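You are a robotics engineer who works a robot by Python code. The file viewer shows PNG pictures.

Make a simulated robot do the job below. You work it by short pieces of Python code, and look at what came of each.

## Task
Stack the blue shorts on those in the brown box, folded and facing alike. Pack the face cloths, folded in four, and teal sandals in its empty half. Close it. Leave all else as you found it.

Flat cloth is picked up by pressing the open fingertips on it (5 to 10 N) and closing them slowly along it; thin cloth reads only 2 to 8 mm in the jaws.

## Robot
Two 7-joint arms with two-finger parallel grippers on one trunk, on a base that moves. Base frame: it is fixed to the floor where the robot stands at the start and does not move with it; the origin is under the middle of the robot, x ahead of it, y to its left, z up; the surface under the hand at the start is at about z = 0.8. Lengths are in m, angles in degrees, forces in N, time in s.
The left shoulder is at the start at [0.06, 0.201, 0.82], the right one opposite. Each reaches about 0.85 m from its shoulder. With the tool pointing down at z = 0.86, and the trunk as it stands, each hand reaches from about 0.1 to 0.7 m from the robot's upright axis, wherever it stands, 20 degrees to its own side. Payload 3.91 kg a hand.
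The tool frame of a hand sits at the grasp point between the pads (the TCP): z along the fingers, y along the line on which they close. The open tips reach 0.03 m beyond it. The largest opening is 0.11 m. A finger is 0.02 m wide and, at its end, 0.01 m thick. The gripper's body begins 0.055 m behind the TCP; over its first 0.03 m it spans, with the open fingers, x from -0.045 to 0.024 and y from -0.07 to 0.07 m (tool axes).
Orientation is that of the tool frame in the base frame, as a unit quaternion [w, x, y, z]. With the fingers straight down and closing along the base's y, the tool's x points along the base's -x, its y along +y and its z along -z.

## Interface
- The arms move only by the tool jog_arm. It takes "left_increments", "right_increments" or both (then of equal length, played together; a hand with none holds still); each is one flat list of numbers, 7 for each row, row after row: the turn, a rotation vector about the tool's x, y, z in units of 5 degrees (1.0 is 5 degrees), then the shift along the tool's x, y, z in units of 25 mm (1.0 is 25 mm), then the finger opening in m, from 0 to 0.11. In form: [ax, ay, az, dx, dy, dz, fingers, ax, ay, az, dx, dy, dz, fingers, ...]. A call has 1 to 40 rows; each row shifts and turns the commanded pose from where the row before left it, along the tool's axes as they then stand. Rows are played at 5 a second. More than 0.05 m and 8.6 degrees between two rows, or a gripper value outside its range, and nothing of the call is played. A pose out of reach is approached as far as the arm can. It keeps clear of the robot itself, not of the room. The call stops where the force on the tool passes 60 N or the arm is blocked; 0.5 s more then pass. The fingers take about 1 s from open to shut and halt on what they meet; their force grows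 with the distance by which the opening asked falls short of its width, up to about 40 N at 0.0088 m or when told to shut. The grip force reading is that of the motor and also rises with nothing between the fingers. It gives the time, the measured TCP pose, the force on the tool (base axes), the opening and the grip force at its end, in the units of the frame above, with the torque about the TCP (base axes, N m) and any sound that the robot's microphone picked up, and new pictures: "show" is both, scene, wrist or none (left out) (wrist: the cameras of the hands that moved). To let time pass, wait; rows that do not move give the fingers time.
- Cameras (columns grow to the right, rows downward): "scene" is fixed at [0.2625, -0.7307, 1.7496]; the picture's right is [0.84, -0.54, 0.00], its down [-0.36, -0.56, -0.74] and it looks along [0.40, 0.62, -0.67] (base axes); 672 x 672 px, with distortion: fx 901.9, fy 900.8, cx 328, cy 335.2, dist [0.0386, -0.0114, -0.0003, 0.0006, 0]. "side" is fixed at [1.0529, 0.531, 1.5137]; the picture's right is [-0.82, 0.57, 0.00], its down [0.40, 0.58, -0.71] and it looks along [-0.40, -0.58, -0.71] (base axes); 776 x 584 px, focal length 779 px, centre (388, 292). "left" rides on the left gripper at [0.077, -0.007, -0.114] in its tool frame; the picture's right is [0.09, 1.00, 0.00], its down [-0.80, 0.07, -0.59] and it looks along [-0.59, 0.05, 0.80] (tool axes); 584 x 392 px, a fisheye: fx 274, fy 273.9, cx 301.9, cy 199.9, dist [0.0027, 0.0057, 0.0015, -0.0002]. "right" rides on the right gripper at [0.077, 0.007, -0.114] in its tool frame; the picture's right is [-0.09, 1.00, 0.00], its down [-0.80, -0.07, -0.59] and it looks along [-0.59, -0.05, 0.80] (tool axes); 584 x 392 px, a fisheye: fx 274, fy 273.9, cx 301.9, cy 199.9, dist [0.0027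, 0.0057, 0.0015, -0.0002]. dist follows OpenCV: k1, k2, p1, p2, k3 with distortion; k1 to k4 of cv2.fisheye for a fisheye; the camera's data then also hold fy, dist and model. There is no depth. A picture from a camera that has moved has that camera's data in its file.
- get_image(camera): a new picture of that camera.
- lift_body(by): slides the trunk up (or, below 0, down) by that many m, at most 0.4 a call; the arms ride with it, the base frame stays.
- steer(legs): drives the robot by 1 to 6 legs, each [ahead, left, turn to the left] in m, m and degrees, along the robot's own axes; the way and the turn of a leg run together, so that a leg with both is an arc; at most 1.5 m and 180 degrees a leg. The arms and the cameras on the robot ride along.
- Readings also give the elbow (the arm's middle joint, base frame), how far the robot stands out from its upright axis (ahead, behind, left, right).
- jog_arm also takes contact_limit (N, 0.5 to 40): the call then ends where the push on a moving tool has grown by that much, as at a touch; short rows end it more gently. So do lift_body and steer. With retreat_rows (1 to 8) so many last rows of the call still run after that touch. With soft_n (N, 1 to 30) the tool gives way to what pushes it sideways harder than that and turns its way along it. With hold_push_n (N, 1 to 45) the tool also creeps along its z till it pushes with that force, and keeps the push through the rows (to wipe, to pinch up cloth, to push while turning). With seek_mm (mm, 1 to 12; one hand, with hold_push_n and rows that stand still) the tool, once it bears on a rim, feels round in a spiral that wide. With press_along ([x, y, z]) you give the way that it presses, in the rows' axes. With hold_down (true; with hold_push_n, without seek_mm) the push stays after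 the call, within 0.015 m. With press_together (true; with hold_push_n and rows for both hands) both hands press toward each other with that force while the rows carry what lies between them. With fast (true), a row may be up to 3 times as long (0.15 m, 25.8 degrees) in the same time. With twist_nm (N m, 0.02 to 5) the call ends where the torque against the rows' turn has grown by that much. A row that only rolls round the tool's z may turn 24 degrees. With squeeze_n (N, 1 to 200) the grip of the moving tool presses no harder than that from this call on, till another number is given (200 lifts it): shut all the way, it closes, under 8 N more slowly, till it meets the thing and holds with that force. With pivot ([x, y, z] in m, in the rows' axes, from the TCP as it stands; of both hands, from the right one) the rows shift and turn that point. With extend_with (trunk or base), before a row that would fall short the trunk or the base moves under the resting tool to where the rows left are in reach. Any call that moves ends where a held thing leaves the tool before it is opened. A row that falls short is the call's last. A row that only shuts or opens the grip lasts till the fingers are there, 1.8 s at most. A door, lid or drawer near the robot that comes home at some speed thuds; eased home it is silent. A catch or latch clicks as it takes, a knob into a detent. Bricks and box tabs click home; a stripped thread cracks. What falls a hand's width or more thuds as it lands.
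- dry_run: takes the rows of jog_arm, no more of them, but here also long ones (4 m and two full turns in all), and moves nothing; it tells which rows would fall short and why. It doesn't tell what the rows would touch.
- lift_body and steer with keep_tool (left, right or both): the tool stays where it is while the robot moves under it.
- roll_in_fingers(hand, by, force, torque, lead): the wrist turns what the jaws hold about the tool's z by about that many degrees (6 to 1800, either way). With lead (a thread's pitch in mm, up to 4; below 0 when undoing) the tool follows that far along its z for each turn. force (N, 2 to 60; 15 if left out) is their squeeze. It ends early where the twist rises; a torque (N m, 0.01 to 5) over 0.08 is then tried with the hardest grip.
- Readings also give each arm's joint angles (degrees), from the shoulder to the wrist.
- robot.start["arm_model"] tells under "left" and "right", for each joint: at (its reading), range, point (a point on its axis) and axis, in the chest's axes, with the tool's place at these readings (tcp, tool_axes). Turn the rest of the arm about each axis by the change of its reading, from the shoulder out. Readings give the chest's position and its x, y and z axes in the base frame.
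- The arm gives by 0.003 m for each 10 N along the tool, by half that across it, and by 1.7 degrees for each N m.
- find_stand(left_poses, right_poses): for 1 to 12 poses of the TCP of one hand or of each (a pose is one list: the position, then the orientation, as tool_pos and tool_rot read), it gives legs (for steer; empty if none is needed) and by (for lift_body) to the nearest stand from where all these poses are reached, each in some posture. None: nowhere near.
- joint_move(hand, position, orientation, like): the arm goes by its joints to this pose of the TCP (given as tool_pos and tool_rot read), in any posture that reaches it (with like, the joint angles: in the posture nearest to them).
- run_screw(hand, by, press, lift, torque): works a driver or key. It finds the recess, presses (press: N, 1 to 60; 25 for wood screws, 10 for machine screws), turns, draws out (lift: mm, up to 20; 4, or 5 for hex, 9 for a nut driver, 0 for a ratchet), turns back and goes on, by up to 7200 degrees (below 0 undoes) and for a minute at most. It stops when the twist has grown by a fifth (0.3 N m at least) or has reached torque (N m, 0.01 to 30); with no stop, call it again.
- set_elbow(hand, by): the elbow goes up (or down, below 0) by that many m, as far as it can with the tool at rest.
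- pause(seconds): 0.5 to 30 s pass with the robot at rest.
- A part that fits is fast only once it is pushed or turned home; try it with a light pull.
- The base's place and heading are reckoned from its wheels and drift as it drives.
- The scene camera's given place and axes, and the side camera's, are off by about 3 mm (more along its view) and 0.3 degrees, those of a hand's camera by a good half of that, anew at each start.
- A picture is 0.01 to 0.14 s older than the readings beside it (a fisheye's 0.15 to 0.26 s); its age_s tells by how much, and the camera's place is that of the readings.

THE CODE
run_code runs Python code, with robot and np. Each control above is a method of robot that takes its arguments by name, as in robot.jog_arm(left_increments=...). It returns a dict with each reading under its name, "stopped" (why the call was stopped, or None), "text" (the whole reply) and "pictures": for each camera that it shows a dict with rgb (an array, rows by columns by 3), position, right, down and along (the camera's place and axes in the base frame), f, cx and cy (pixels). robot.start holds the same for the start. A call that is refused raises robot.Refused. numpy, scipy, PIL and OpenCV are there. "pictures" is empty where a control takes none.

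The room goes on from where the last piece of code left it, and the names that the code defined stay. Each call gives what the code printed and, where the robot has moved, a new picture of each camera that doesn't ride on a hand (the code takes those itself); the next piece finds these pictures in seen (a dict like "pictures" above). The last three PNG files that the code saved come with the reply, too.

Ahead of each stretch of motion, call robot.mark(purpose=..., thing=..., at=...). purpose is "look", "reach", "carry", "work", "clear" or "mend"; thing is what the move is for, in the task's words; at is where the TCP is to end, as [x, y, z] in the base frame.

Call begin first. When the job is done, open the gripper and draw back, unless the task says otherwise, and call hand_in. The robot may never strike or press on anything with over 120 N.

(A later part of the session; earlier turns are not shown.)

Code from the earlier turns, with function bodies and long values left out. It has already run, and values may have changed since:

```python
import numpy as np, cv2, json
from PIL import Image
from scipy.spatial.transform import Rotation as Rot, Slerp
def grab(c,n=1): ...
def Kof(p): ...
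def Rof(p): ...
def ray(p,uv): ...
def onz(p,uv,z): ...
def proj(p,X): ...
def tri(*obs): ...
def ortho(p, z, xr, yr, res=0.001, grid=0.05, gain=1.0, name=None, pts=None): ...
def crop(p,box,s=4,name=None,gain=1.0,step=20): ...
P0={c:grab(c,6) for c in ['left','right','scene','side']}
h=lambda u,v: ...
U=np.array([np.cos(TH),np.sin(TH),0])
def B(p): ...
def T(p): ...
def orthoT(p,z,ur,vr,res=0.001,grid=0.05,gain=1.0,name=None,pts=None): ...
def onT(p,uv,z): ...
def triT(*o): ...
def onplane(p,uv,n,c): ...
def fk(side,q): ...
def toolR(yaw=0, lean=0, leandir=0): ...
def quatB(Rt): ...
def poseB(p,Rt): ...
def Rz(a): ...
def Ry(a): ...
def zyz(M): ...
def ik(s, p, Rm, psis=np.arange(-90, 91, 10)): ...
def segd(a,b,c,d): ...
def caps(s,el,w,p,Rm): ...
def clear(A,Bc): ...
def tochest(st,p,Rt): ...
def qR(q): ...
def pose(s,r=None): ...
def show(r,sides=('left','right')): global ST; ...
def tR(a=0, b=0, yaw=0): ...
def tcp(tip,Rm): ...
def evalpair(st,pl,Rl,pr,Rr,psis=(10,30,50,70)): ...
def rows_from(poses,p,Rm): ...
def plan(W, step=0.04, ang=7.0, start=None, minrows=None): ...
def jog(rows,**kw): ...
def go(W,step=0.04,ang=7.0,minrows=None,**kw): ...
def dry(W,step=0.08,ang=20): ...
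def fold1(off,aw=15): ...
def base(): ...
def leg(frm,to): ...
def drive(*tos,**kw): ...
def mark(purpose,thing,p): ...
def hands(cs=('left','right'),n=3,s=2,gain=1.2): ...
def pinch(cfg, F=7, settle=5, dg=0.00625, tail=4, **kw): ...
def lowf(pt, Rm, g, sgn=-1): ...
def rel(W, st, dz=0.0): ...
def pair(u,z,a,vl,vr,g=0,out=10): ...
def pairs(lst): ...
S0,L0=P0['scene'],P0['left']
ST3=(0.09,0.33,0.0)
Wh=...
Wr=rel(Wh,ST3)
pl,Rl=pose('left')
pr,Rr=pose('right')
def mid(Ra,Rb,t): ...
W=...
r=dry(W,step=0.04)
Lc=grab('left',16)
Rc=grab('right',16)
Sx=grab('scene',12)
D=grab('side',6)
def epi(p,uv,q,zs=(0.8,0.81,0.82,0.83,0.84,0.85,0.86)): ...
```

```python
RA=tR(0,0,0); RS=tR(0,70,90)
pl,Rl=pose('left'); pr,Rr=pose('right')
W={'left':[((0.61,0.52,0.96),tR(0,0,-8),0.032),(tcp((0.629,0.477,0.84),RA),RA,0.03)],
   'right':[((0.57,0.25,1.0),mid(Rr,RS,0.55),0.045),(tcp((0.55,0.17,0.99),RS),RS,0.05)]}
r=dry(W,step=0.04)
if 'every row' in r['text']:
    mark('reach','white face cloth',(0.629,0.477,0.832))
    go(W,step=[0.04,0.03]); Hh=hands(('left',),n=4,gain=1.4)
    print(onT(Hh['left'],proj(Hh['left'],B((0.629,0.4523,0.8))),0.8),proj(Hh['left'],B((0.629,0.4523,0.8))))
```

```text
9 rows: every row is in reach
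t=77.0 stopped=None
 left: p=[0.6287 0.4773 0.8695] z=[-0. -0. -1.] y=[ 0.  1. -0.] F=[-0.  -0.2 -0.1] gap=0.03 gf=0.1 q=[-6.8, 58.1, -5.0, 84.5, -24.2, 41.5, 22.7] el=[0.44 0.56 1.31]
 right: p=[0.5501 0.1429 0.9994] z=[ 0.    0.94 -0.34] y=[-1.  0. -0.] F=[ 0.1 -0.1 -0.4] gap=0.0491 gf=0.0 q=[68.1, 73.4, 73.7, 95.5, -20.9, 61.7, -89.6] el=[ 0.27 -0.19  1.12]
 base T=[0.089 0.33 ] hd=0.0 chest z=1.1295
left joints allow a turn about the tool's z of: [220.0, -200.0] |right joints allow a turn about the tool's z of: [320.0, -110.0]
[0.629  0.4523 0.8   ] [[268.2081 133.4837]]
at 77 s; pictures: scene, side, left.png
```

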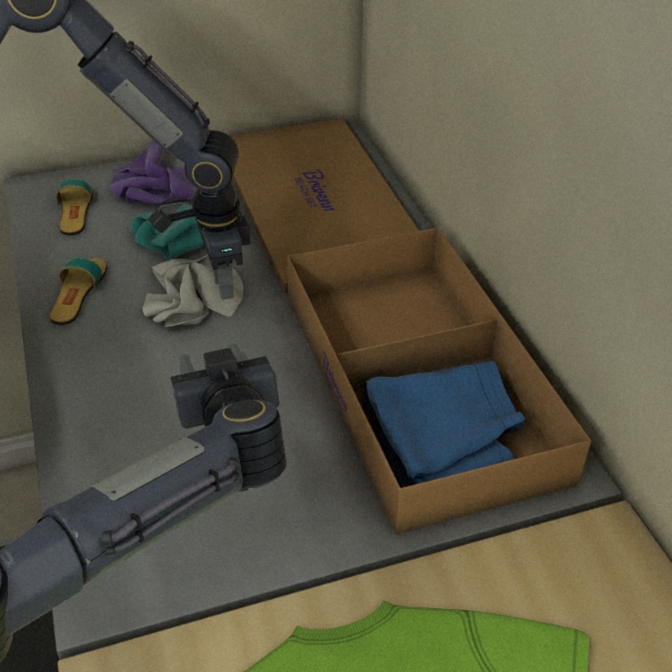

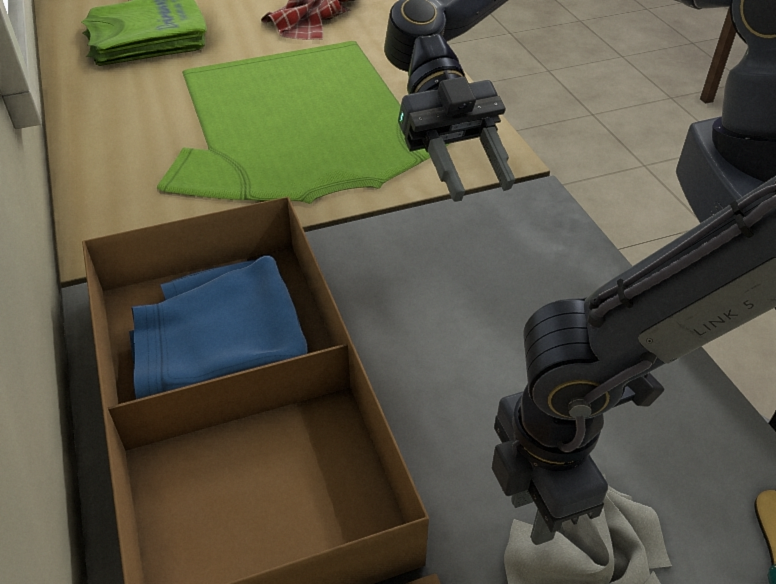

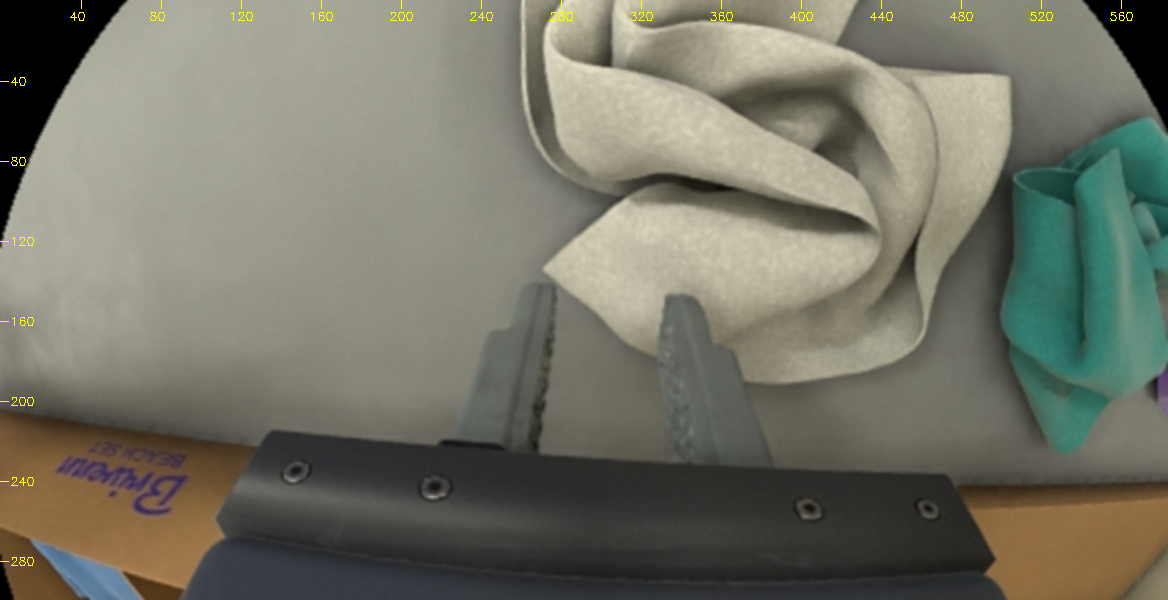

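```python
go({'left':[(tcp((0.629,0.478,0.806),RA),RA,0.03)]},step=0.018)
pinch({'left':(0,0,0)},F=6,settle=5,dg=0.005,tail=3)
Hh=hands(('left',),n=2,gain=1.4)
```

```text
t=77.9 stopped=None
 left: p=[0.6297 0.4781 0.8364] z=[ 0. -0. -1.] y=[-0.01  1.   -0.  ] F=[0.2 0.1 0. ] gap=0.03 gf=0.1 q=[-5.9, 62.3, -5.8, 83.3, -24.6, 37.8, 23.3] el=[0.45 0.55 1.29]
 base T=[0.089 0.33 ] hd=0.0 chest z=1.1295
left joints allow a turn about the tool's z of: [220.0, -200.0]
t=81.6 stopped=None
 left: p=[0.6292 0.4775 0.8314] z=[ 0.01  0.   -1.  ] y=[-0.01  1.    0.  ] F=[1.  0.4 4.6] gap=0.0024 gf=21.2 q=[-6.1, 63.1, -6.2, 83.1, -24.7, 37.4, 23.6] el=[0.45 0.55 1.28]
 base T=[0.089 0.33 ] hd=0.0 chest z=1.1295
left joints allow a turn about the tool's z of: [220.0, -200.0]
at 82 s; pictures: scene, side, left.png
```

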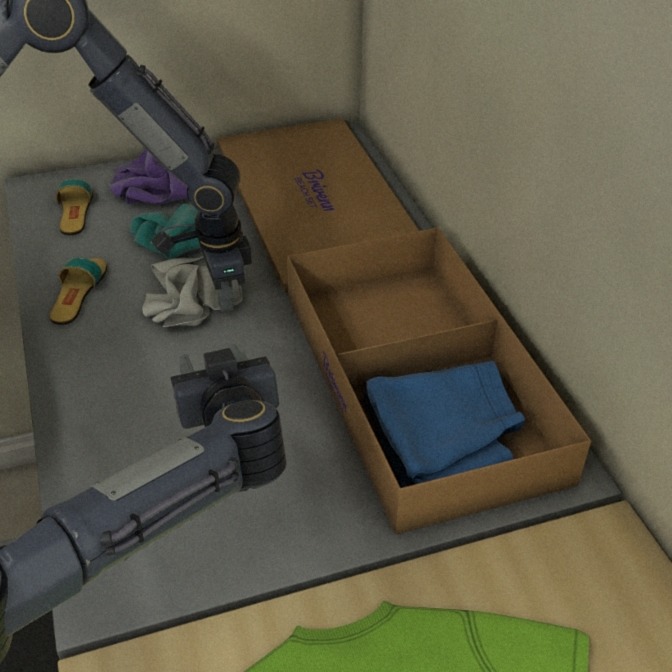

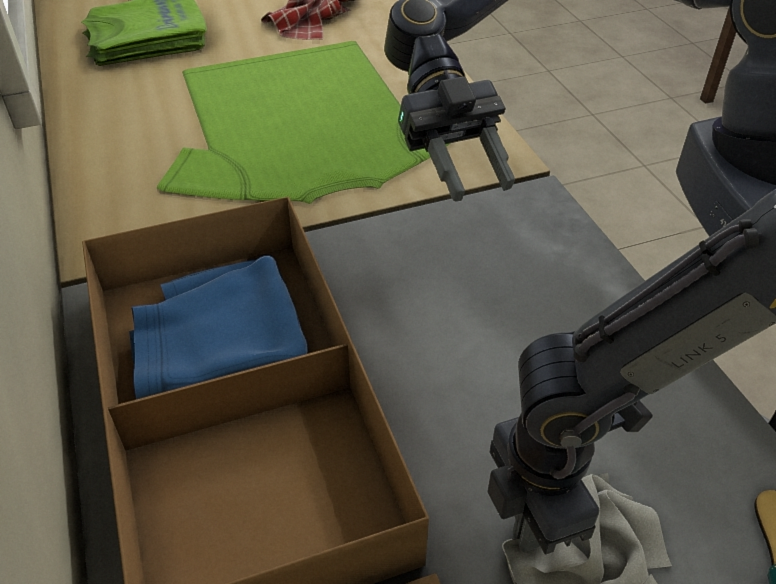

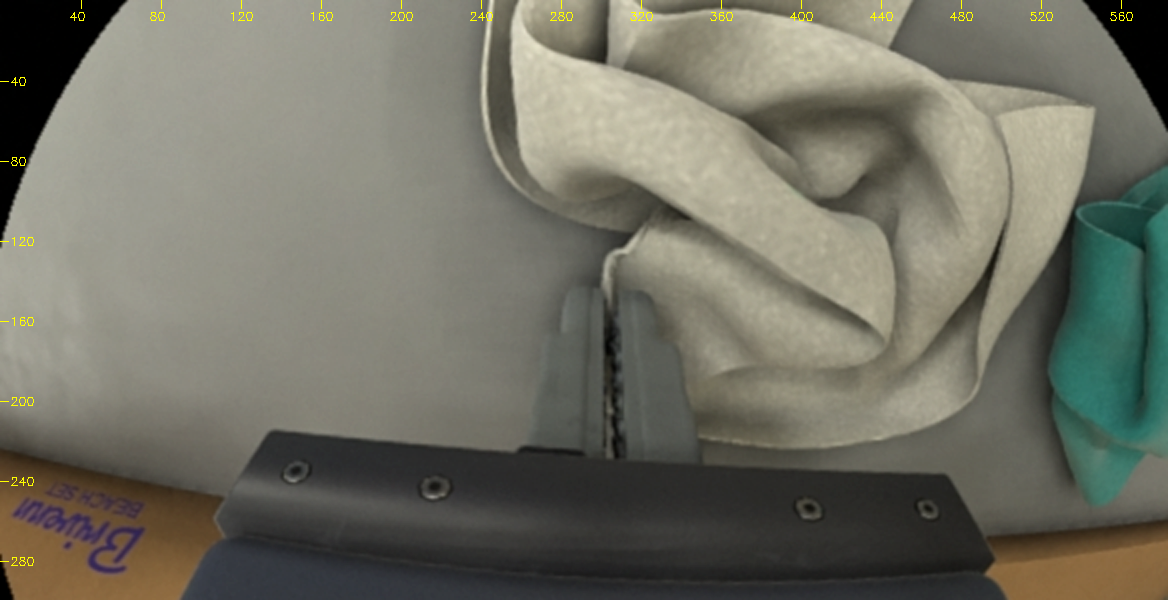

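```python
W={'left':[(tcp((0.625,0.47,0.88),RA),RA,0),(tcp((0.595,0.45,1.05),RA),RA,0),(tcp((0.56,0.37,1.2),RA),RA,0)]}
r=dry(W)
if 'every row' in r['text']:
    mark('work','white face cloth',W['left'][-1][0])
    go(W,step=[0.025,0.035,0.03]); robot.pause(seconds=1.0)
    D=grab('side',3); Sx=grab('scene',3); Hh=hands(gain=1.4)
```

```text
6 rows: every row is in reach
t=85.0 stopped=None
 left: p=[0.5606 0.3714 1.2287] z=[-0. -0. -1.] y=[ 0.  1. -0.] F=[ 0.2  0.1 -0.3] gap=0.0024 gf=20.8 q=[-31.0, 30.6, 1.1, 70.1, -17.3, 90.2, 33.3] el=[0.3  0.55 1.43]
 base T=[0.089 0.33 ] hd=0.0 chest z=1.1295
left joints allow a turn about the tool's z of: [220.0, -150.0]
at 87 s; pictures: scene, side, left.png, right.png
```

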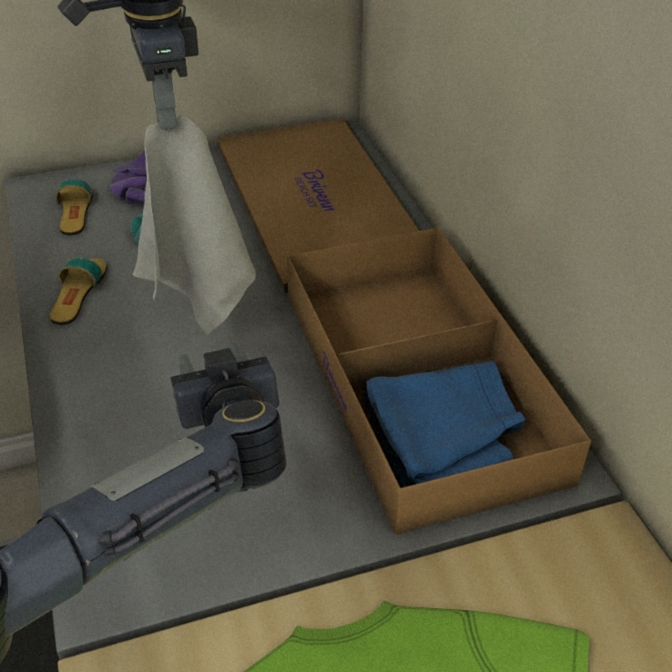

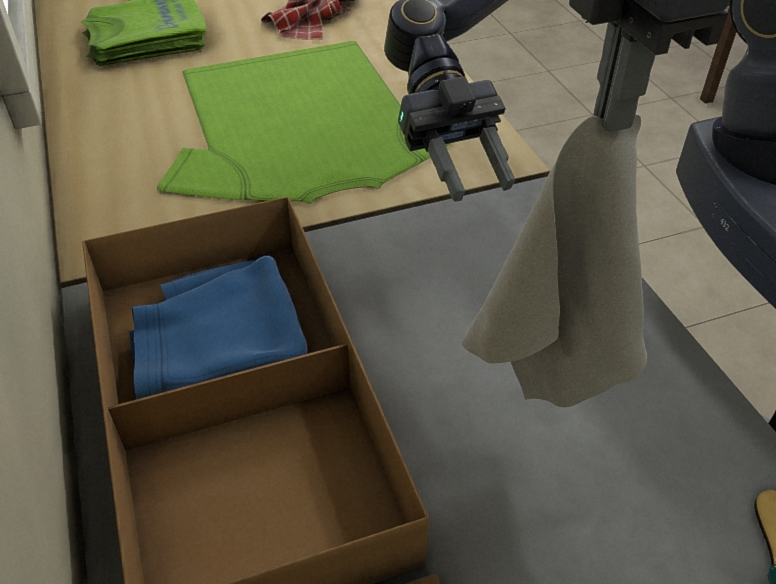

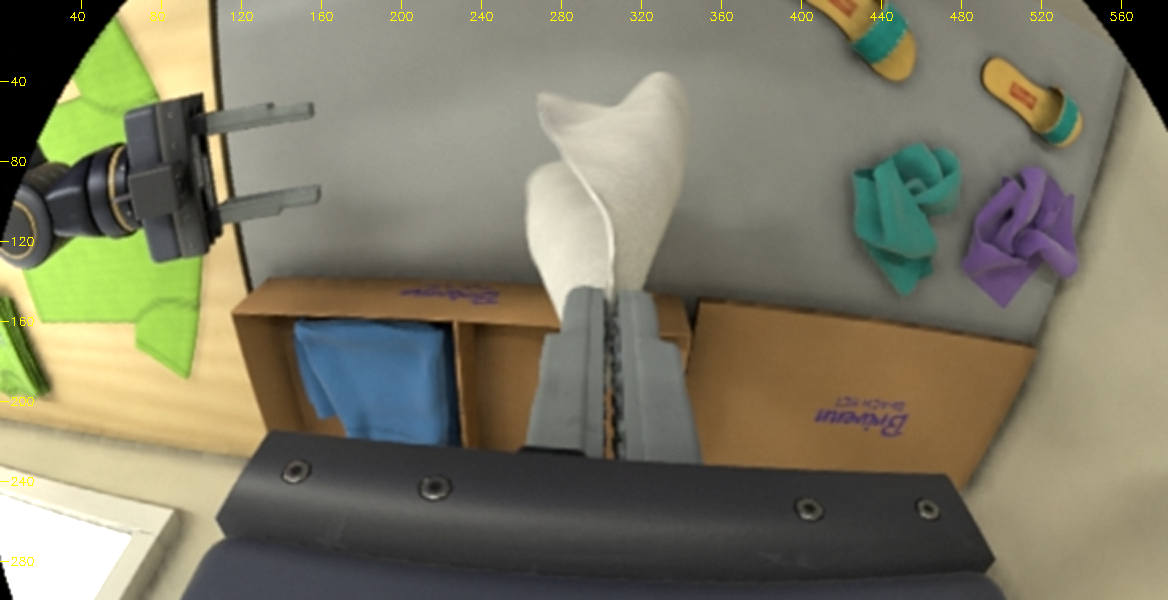

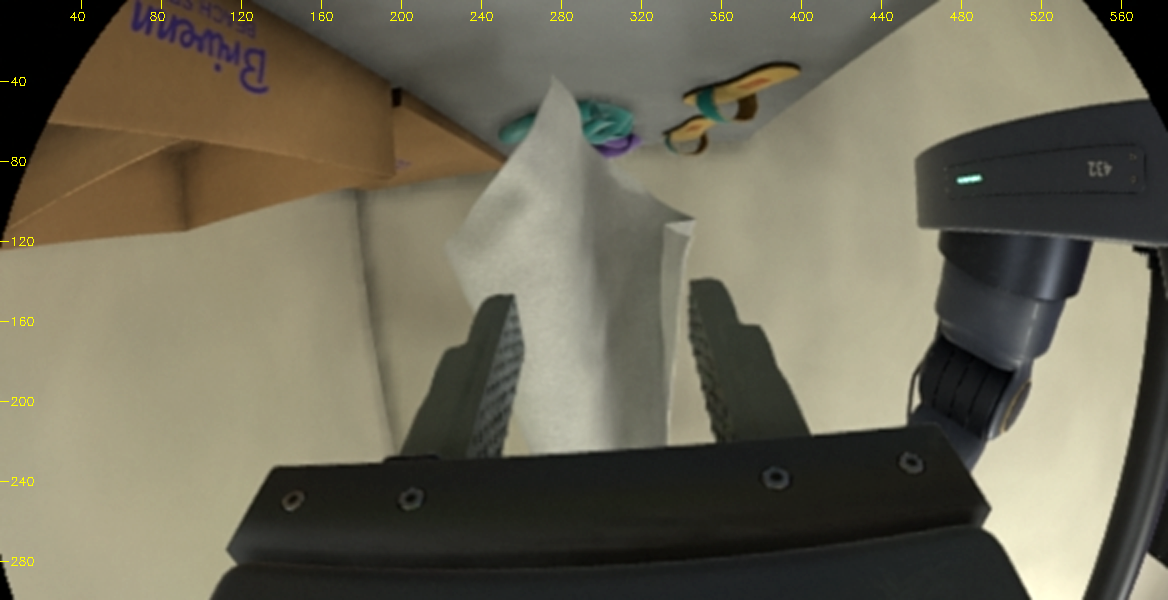

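```python
Lc=grab('left',8); Rc=grab('right',8); Sx=grab('scene',8); D=grab('side',4)
a=crop(Sx,(110,110,270,345),s=4,gain=1.6); b=crop(Rc,(215,25,375,260),s=4,gain=1.6)[::-1,::-1]; b=crop(Rc,(215,25,375,260),s=4,gain=1.6)
Image.fromarray(np.hstack([a,b])).save('a.png')
crop(Lc,(250,25,360,165),s=7,name='b.png',gain=1.4,step=10)
print('near corner',triT((Sx,(154,299)),(Lc,(269,47)),(Rc,(333,111))))
print('bottom',triT((Sx,(208,333)),(Rc,(276,37)),(D,(526,399))))
print('fold near',triT((Sx,(134,275)),(Rc,(347,110))),'far',triT((Sx,(255,274)),(D,(463,344))))
```

```text
near corner (array([0.5144, 0.3271, 0.9621]), [0.0074, 0.0044, 0.0061])
bottom (array([0.5796, 0.3596, 0.8564]), [0.0046, 0.0045, 0.0022])
fold near (array([0.4923, 0.4078, 0.9547]), [0.0024, 0.0024]) far (array([0.6549, 0.3479, 0.9629]), [0.0017, 0.0017])
at 90 s; pictures: a.png, b.png
```

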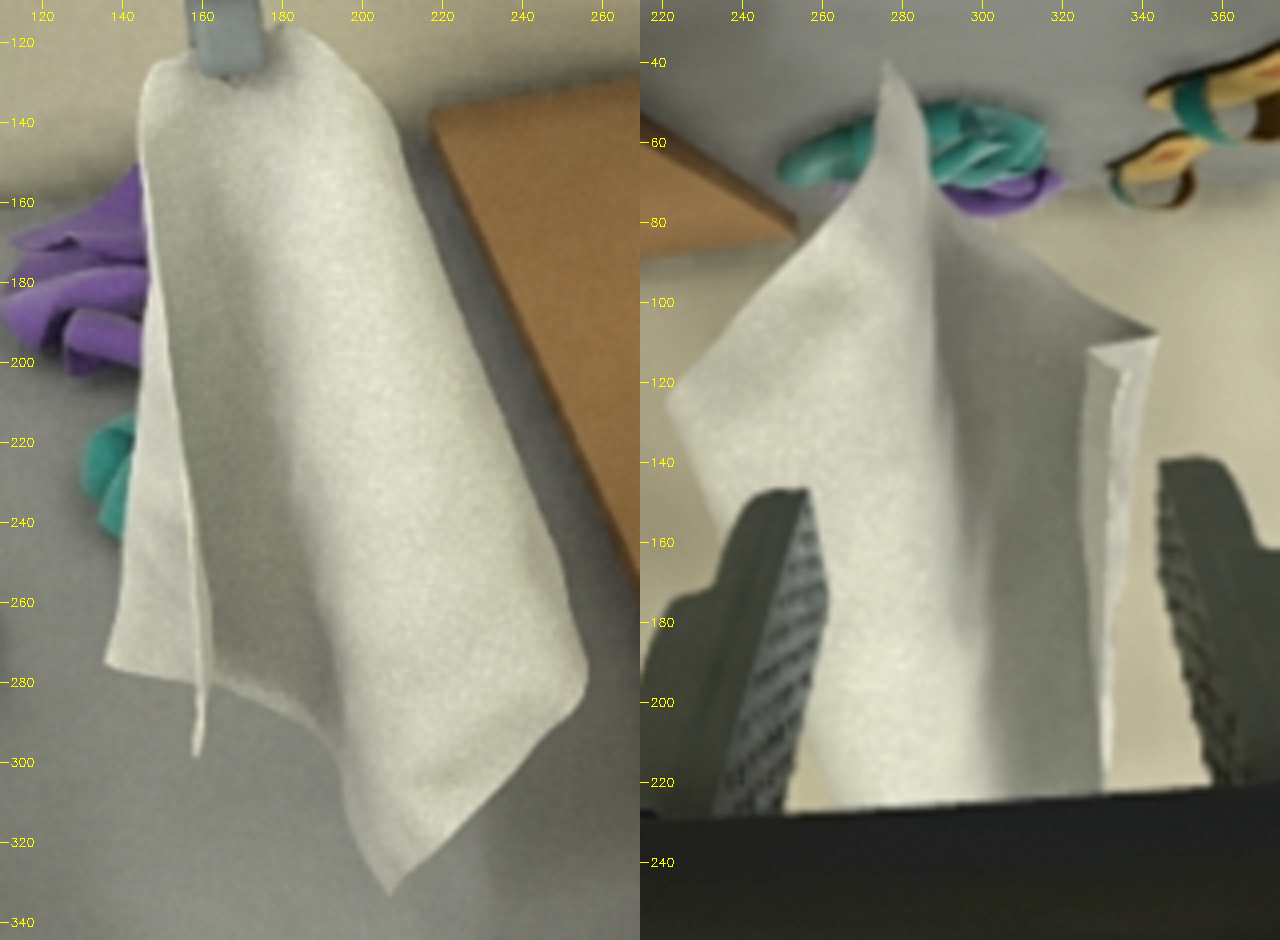

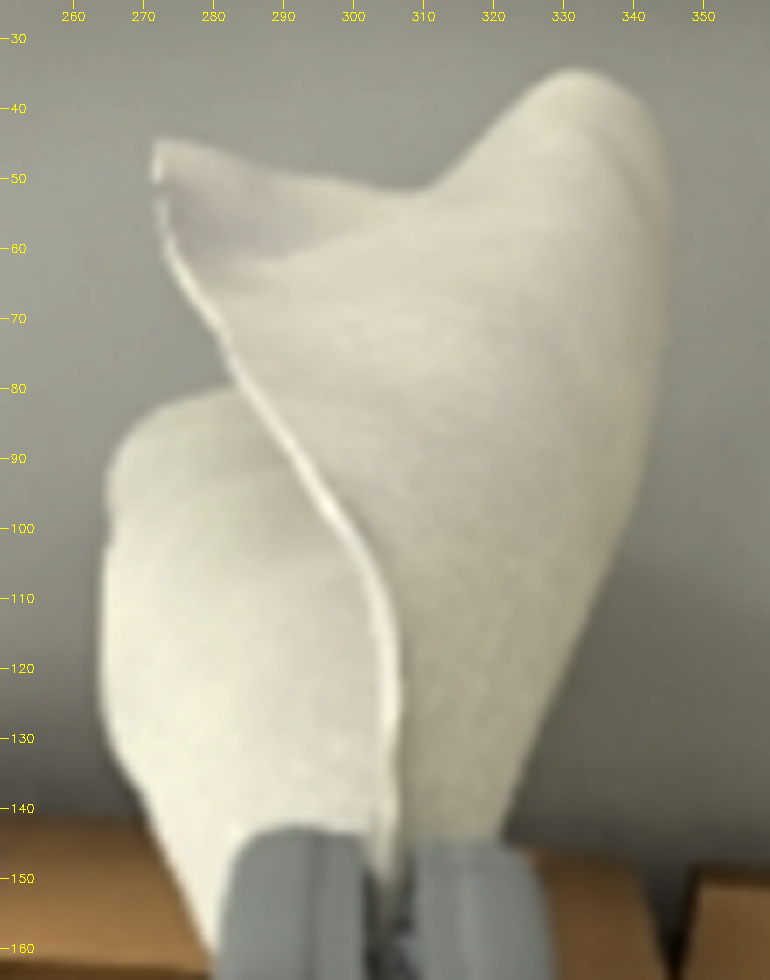

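```python
X,e=triT((Sx,(158.5,298.5)),(Lc,(272,45)),(Rc,(335,116))); print(X,e,triT((Lc,(272,45)),(Rc,(335,116))))
X,e=triT((Lc,(272,45)),(Rc,(335,116)))
print(np.linalg.norm(X-np.array((0.5606,0.3714,1.199))))
RG=tR(0,78,90)
tip=X+np.array((0.002,0.02,0.011))
W={'right':[(tcp(tip-RG[:,2]*0.06,RG),RG,0.04),(tcp(tip,RG),RG,0.036)]}
r=dry(W,step=0.03)
if 'every row' in r['text']:
    mark('reach','white face cloth',W['right'][-1][0])
    go(W,step=[0.035,0.02]); Hh=hands(gain=1.4,n=2)
```

```text
[0.5147 0.3286 0.9649] [0.0037, 0.003, 0.0023] (array([0.5137, 0.3267, 0.9625]), [0.0014, 0.0014])
0.24521409013349948
7 rows: every row is in reach
t=93.1 stopped=None
 right: p=[0.5154 0.3162 0.9802] z=[-0.    0.98 -0.21] y=[-1. -0. -0.] F=[-0.2  0.  -0.1] gap=0.0351 gf=0.0 q=[54.7, 84.1, 65.9, 109.1, -24.0, 32.6, -86.2] el=[ 0.35 -0.14  1.07]
 base T=[0.089 0.33 ] hd=0.0 chest z=1.1295
right joints allow a turn about the tool's z of: [330.0, -120.0]
at 93 s; pictures: scene, side, left.png, right.png
```

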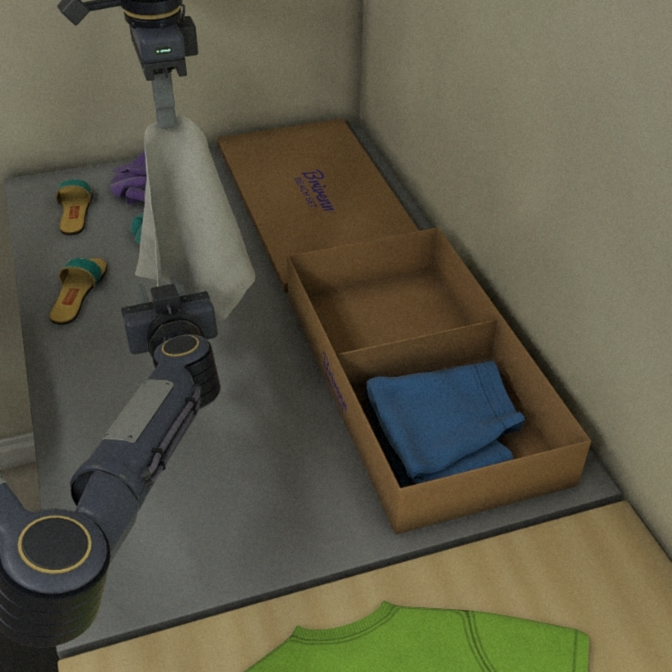

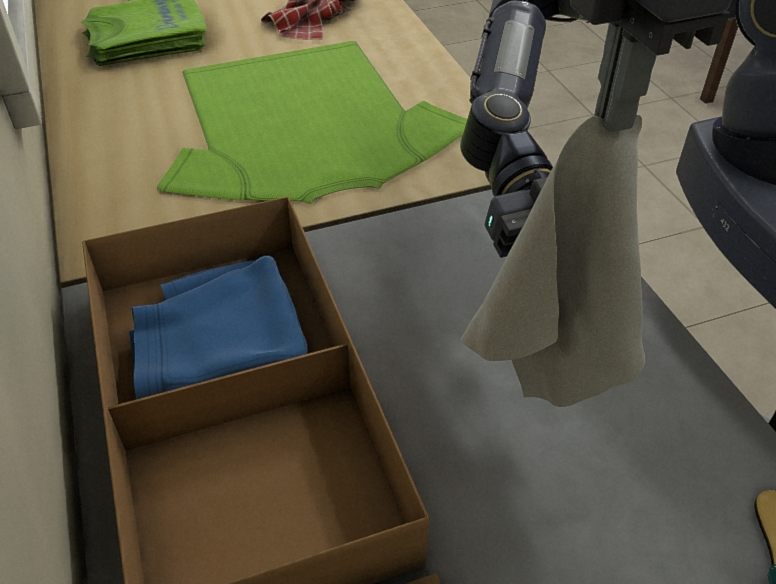

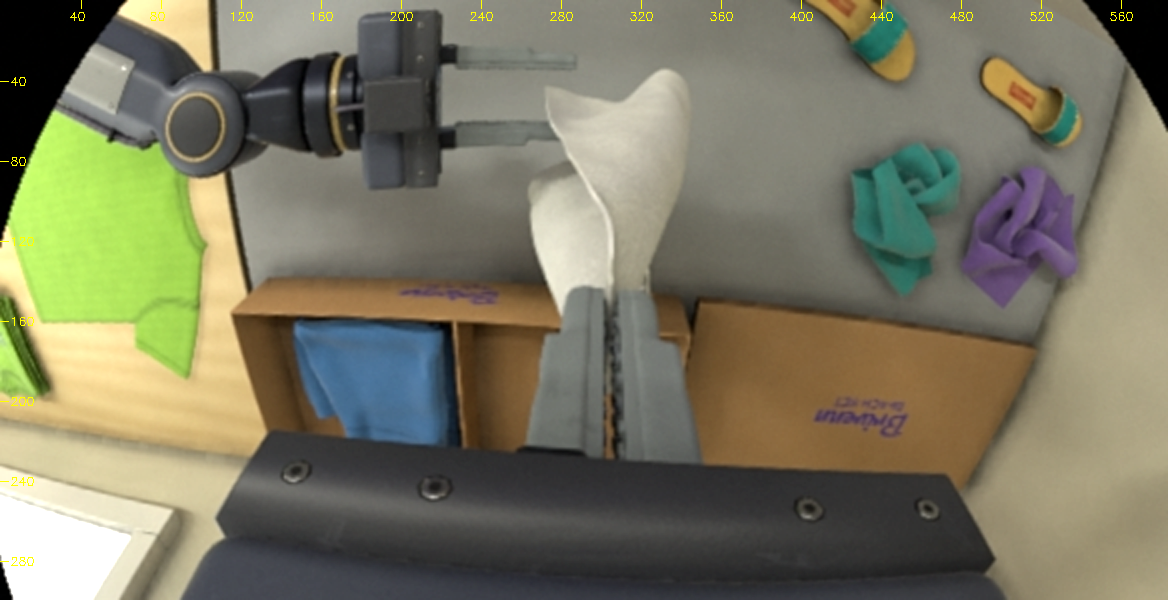

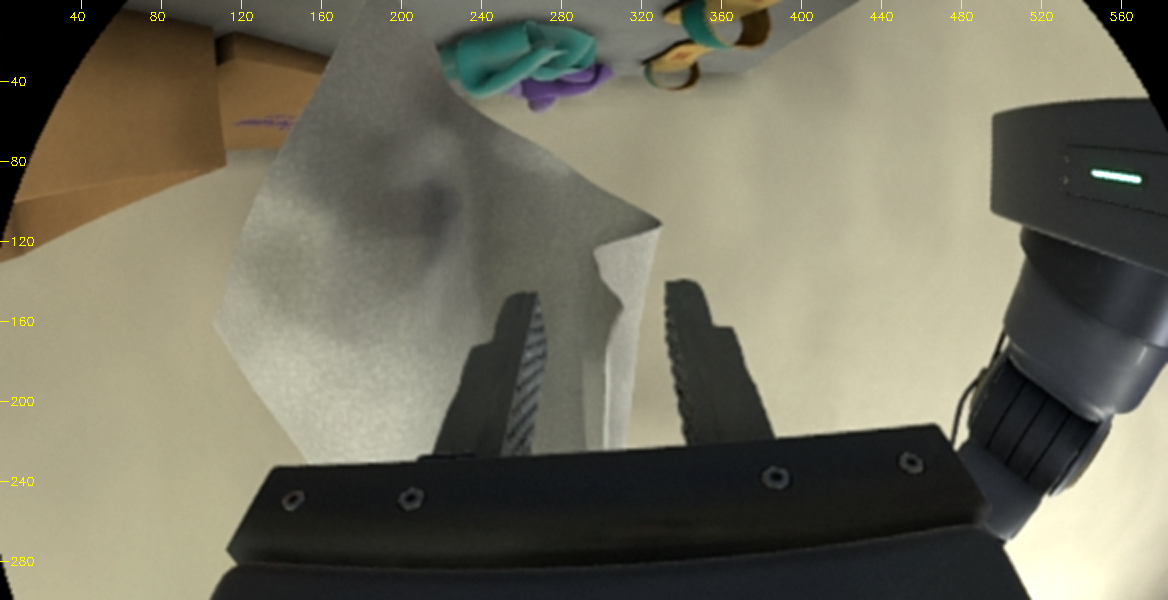

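```python
def tip(s): p,Rm=pose(s); return p+Rm[:,2]*0.03
def grip(sides,g=0.0,n=1,**kw):
    return jog({s:[0,0,0,0,0,0,g]*n for s in sides},**kw)
def hR(side,a,out):   # both hands: closing along u, camera on the right; a = fingers toward +u, out = fingers toward the other hand
    return Rot.from_euler('y',-a,degrees=True).as_matrix()@tR(0,-out if side=='left' else out,90)
def hold2(u,z,a,vl,vr,ol=22,orr=8,dul=0,dzl=0,g=0):
    Rl,Rr=hR('left',a,ol),hR('right',a,orr)
    return (tcp((u+dul,vl,z+dzl),Rl),Rl,g),(tcp((u,vr,z),Rr),Rr,g)
def two(lst): return {'left':[p[0] for p in lst],'right':[p[1] for p in lst]}
grip(['right'])
tl,tr=tip('left'),tip('right'); print(np.linalg.norm(tl-tr))
pl,Rl=pose('left'); pr,Rr=pose('right')
El,Er=hold2(0.48,1.085,0,0.41,0.186,dzl=-0.008)
el,er=El[0]+El[1][:,2]*0.03,Er[0]+Er[1][:,2]*0.03
def swing(tl,tr,el,er,Rl,Rr,Rl1,Rr1,n=4,dmax=None):
    W={'left':[],'right':[]}; d0,d1=tl-tr,el-er; n0,n1=np.linalg.norm(d0),np.linalg.norm(d1)
    ax=np.cross(d0,d1); an=np.arctan2(np.linalg.norm(ax),d0@d1); ax/=np.linalg.norm(ax)
    for k in range(1,n+1):
        t=k/n; c=(tl+tr)/2*(1-t)+(el+er)/2*t
        d=Rot.from_rotvec(ax*an*t).apply(d0/n0)*(n0*(1-t)+n1*t-0.012*np.sin(np.pi*t))
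        A,Bq=mid(Rl,Rl1,t),mid(Rr,Rr1,t)
        W['left'].append((tcp(c+d/2,A),A,0)); W['right'].append((tcp(c-d/2,Bq),Bq,0))
    return W
W=swing(tl,tr,el,er,Rl,Rr,El[1],Er[1])
r=dry(W,step=0.03,ang=8)
if 'every row' in r['text']:
    mark('work','white face cloth',W['right'][-1][0])
    go(W,step=0.025,ang=7)
    D=grab('side',2); Sx=grab('scene',2); Hh=hands(gain=1.4,n=2)
```

```text
t=95.8 stopped=None
 right: p=[0.5157 0.3161 0.9803] z=[-0.    0.98 -0.21] y=[-1. -0. -0.] F=[-0.1 -0.4 -0.1] gap=0.0019 gf=19.9 q=[54.7, 84.3, 66.0, 109.0, -24.0, 32.8, -86.4] el=[ 0.35 -0.14  1.07]
 base T=[0.089 0.33 ] hd=0.0 chest z=1.1295
right joints allow a turn about the tool's z of: [330.0, -120.0]
0.23066851973272195
12 rows: every row is in reach
t=99.2 stopped=None
 left: p=[0.4797 0.4212 1.1043] z=[ 0.   -0.37 -0.93] y=[-1. -0. -0.] F=[ 0.1  0.2 -0.2] gap=0.0024 gf=21.2 q=[-26.2, 14.8, -13.3, 111.4, 6.5, 53.6, 99.4] el=[0.23 0.61 1.45]
 right: p=[0.4803 0.1834 1.1156] z=[-0.    0.14 -0.99] y=[-1.    0.01  0.  ] F=[-0.4 -0.  -0.3] gap=0.0019 gf=20.4 q=[34.1, 22.0, 61.6, 108.6, -32.2, 69.9, -49.2] el=[ 0.26 -0.05  1.4 ]
 base T=[0.089 0.33 ] hd=0.0 chest z=1.1296
left joints allow a turn about the tool's z of: [340.0, -80.0] |right joints allow a turn about the tool's z of: [230.0, -150.0]
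at 100 s; pictures: scene, side, left.png, right.png
```

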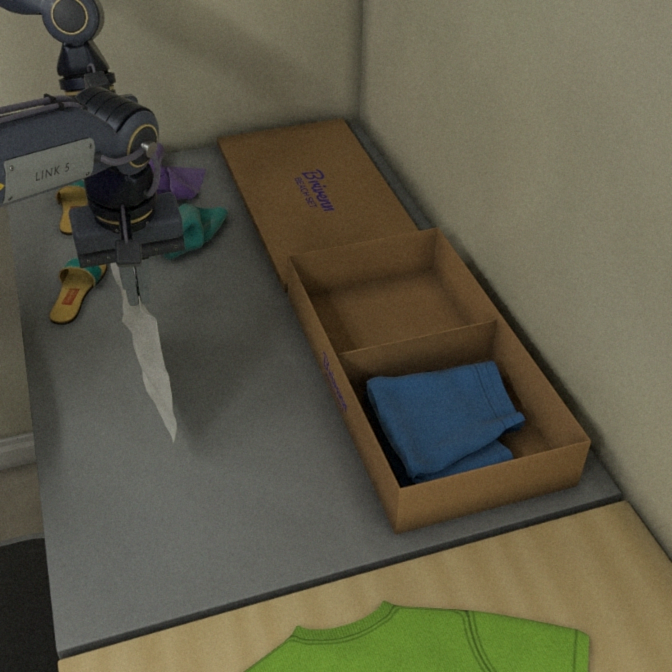

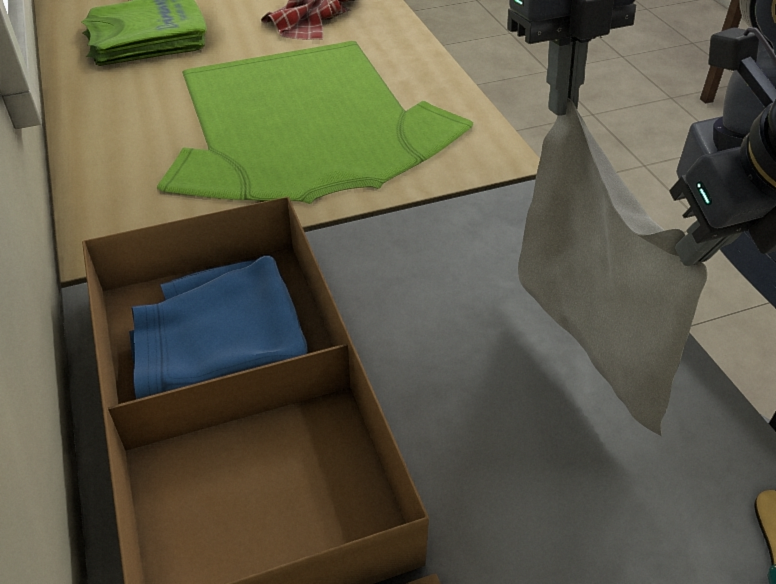

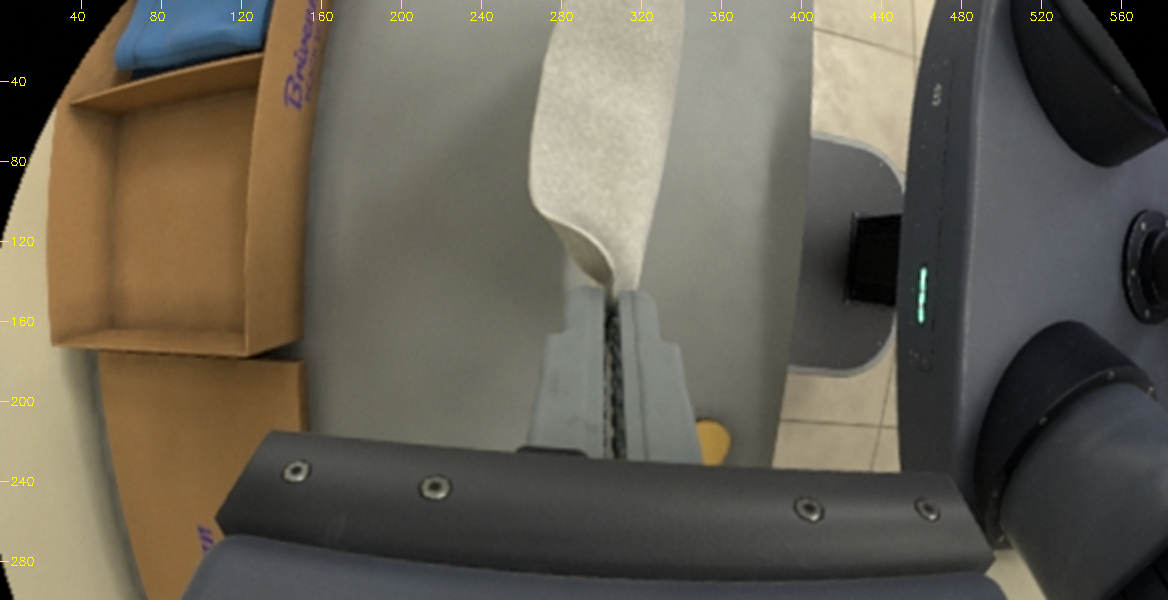

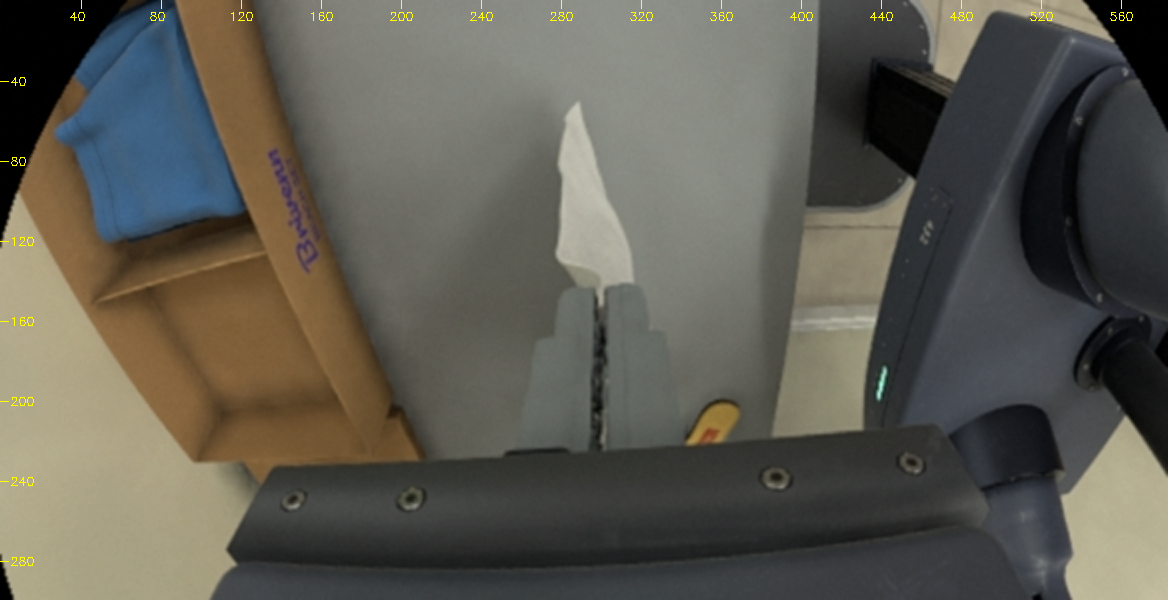

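```python
Rc=Hh['right']
br,e=triT((Sx,(175,442)),(Rc,(288,51)),(D,(520,278))); print(br,e)
for u in (0.46,0.47,0.48,0.49):
    q=T(onplane(D,(661,435),U,u)); print(q,np.linalg.norm(q-br))
print(tip('left'),tip('right'))
crop(D,(490,70,740,450),s=3,name='a.png',gain=2.0);
```

```text
[0.4942 0.1791 0.8442] [0.0016, 0.001, 0.0016]
[0.46   0.4369 0.8402] 0.26006866444553783
[0.47   0.4449 0.856 ] 0.2671942483431126
[0.48   0.453  0.8719] 0.2756479061559582
[0.49   0.461  0.8877] 0.2853116115549009
[0.4798 0.41   1.0765] [0.4802 0.1875 1.0859]
at 100 s; pictures: a.png
```

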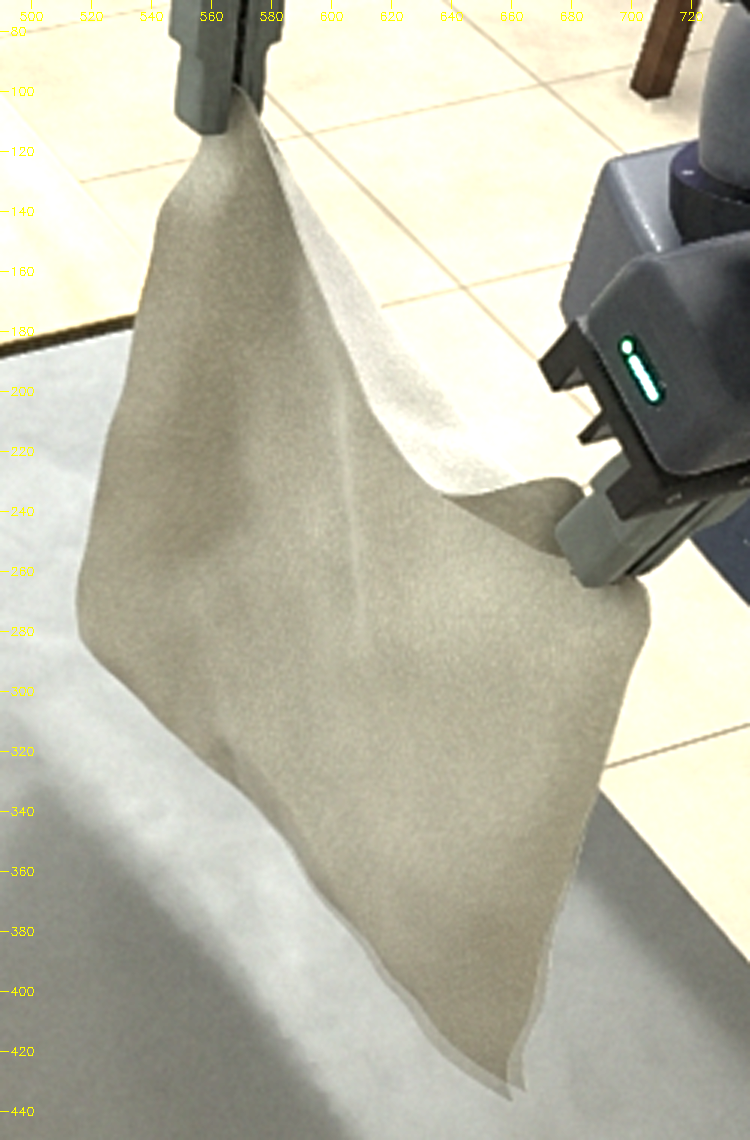

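```python
vl,vr=0.415,0.184
W=two([hold2(0.495,1.045,0,vl,vr,dzl=-0.008),hold2(0.55,1.005,0,vl,vr,dzl=-0.008),hold2(0.62,0.955,0,vl,vr,dzl=-0.006,dul=-0.002),hold2(0.68,0.915,0,vl,vr,dzl=-0.004,dul=-0.005)])
r=dry(W,step=0.03,ang=8)
if 'every row' in r['text']:
    go(W,step=0.022)
    D=grab('side',2); Sx=grab('scene',2); Hh=hands(gain=1.4,n=2)
```

```text
9 rows: every row is in reach
t=104.0 stopped=None
 left: p=[0.6748 0.4261 0.9383] z=[-0.   -0.37 -0.93] y=[-1.  0.  0.] F=[ 0.  -0.1  0. ] gap=0.0024 gf=21.2 q=[-9.0, 56.6, -11.0, 73.2, 14.0, 51.5, 84.0] el=[0.43 0.55 1.32]
 right: p=[0.6799 0.1801 0.9434] z=[-0.    0.14 -0.99] y=[-1. -0.  0.] F=[ 0.1 -0.2  0.3] gap=0.0019 gf=19.7 q=[19.1, 62.3, 42.5, 71.9, -54.6, 67.6, -57.4] el=[ 0.43 -0.02  1.24]
 base T=[0.089 0.33 ] hd=0.0 chest z=1.1304
left joints allow a turn about the tool's z of: [300.0, -110.0] |right joints allow a turn about the tool's z of: [290.0, -120.0]
at 104 s; pictures: scene, side, left.png, right.png
```

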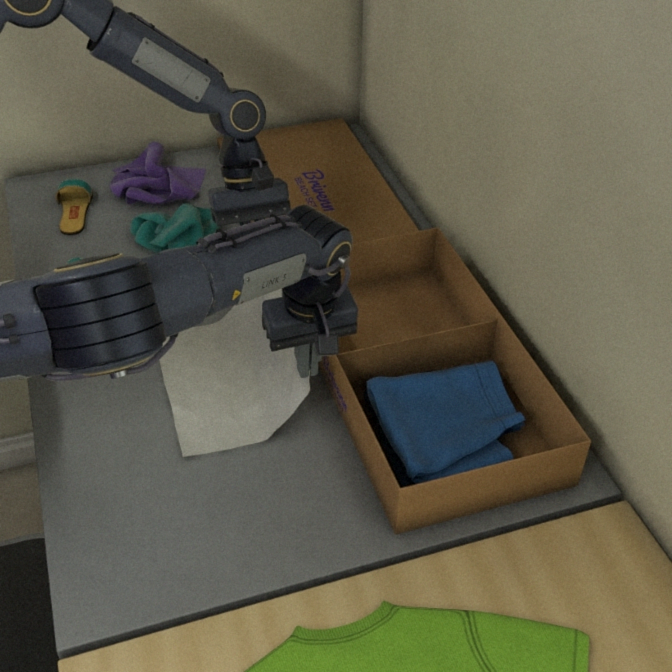

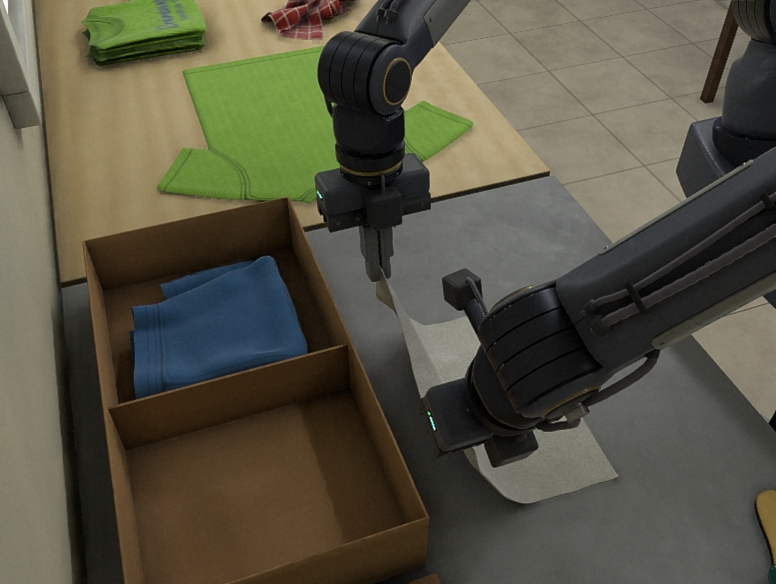

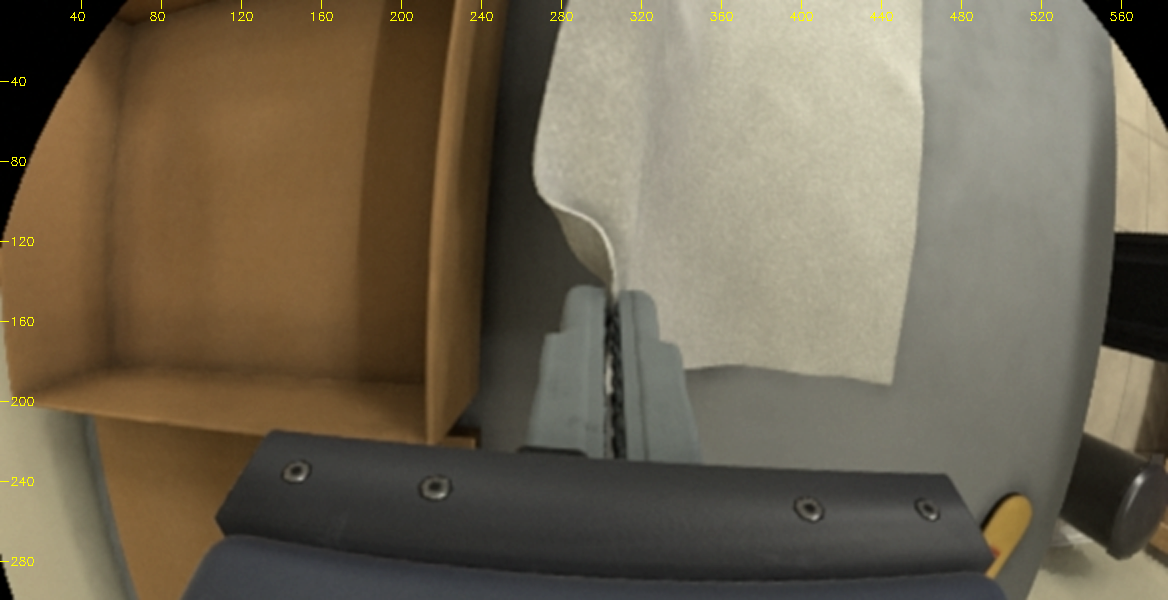

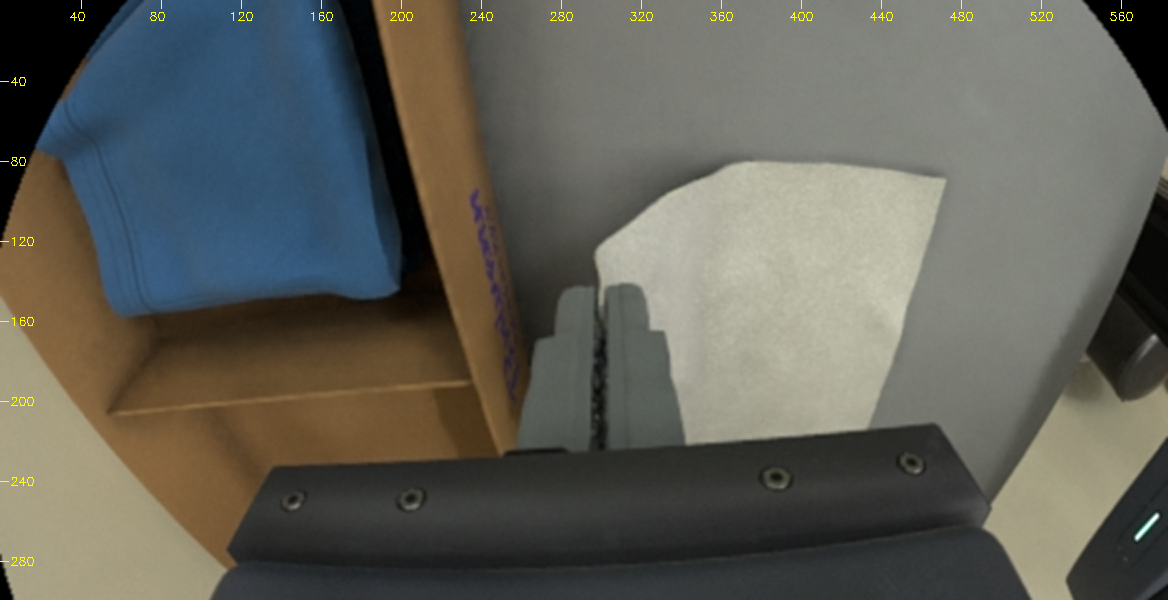

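```python
Lc,Rc=Hh['left'],Hh['right']
cr=onT(Rc,(472,89),0.802); cl=onT(Lc,(445,191),0.802); print(cr,cl,np.linalg.norm(cr-cl),onT(Rc,(400,81),0.802),onT(Lc,(370,183),0.802))
print(onT(Sx,(183,457),0.802),onT(D,(619,477),0.802))
def foldback(cl,cr,ml,mr,a_end=45,ol=22,orr=8):
    # ml, mr: (depth from the held edge, distance from the side edge) of the finger tips in the cloth
    tl,tr=tip('left'),tip('right')
    el=np.array([cl[0]+ml[0],cl[1]-ml[1],0.815]); er=np.array([cr[0]+mr[0],cr[1]+mr[1],0.815])
    W={'left':[],'right':[]}
    for t,zf,af in ((0.3,1.0,0.3),(0.6,0.75,0.6),(0.85,0.33,0.87),(1,0,1)):
        for s,a,b,o in (('left',tl,el,ol),('right',tr,er,orr)):
            p=a+(b-a)*t; p[2]=b[2]+(a[2]-b[2])*zf; Rm=hR(s,a_end*af,o); W[s].append((tcp(p,Rm),Rm,0))
    return W
W=foldback(cl,cr,(0.027,0.024),(0.018,0.009)); print([w[-1][0] for w in W.values()])
r=dry(W,step=0.025,ang=8)
```

```text
[0.5015 0.1818 0.802 ] [0.5039 0.4447 0.802 ] 0.2629109545074149 [0.5848 0.1771 0.802 ] [0.5968 0.4436 0.802 ]
[0.5036 0.1872 0.802 ] [0.5074 0.4474 0.802 ]
[array([0.5112, 0.4319, 0.8347]), array([0.4985, 0.1866, 0.836 ])]
9 rows: every row is in reach
at 104 s; pictures: scene, side
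```

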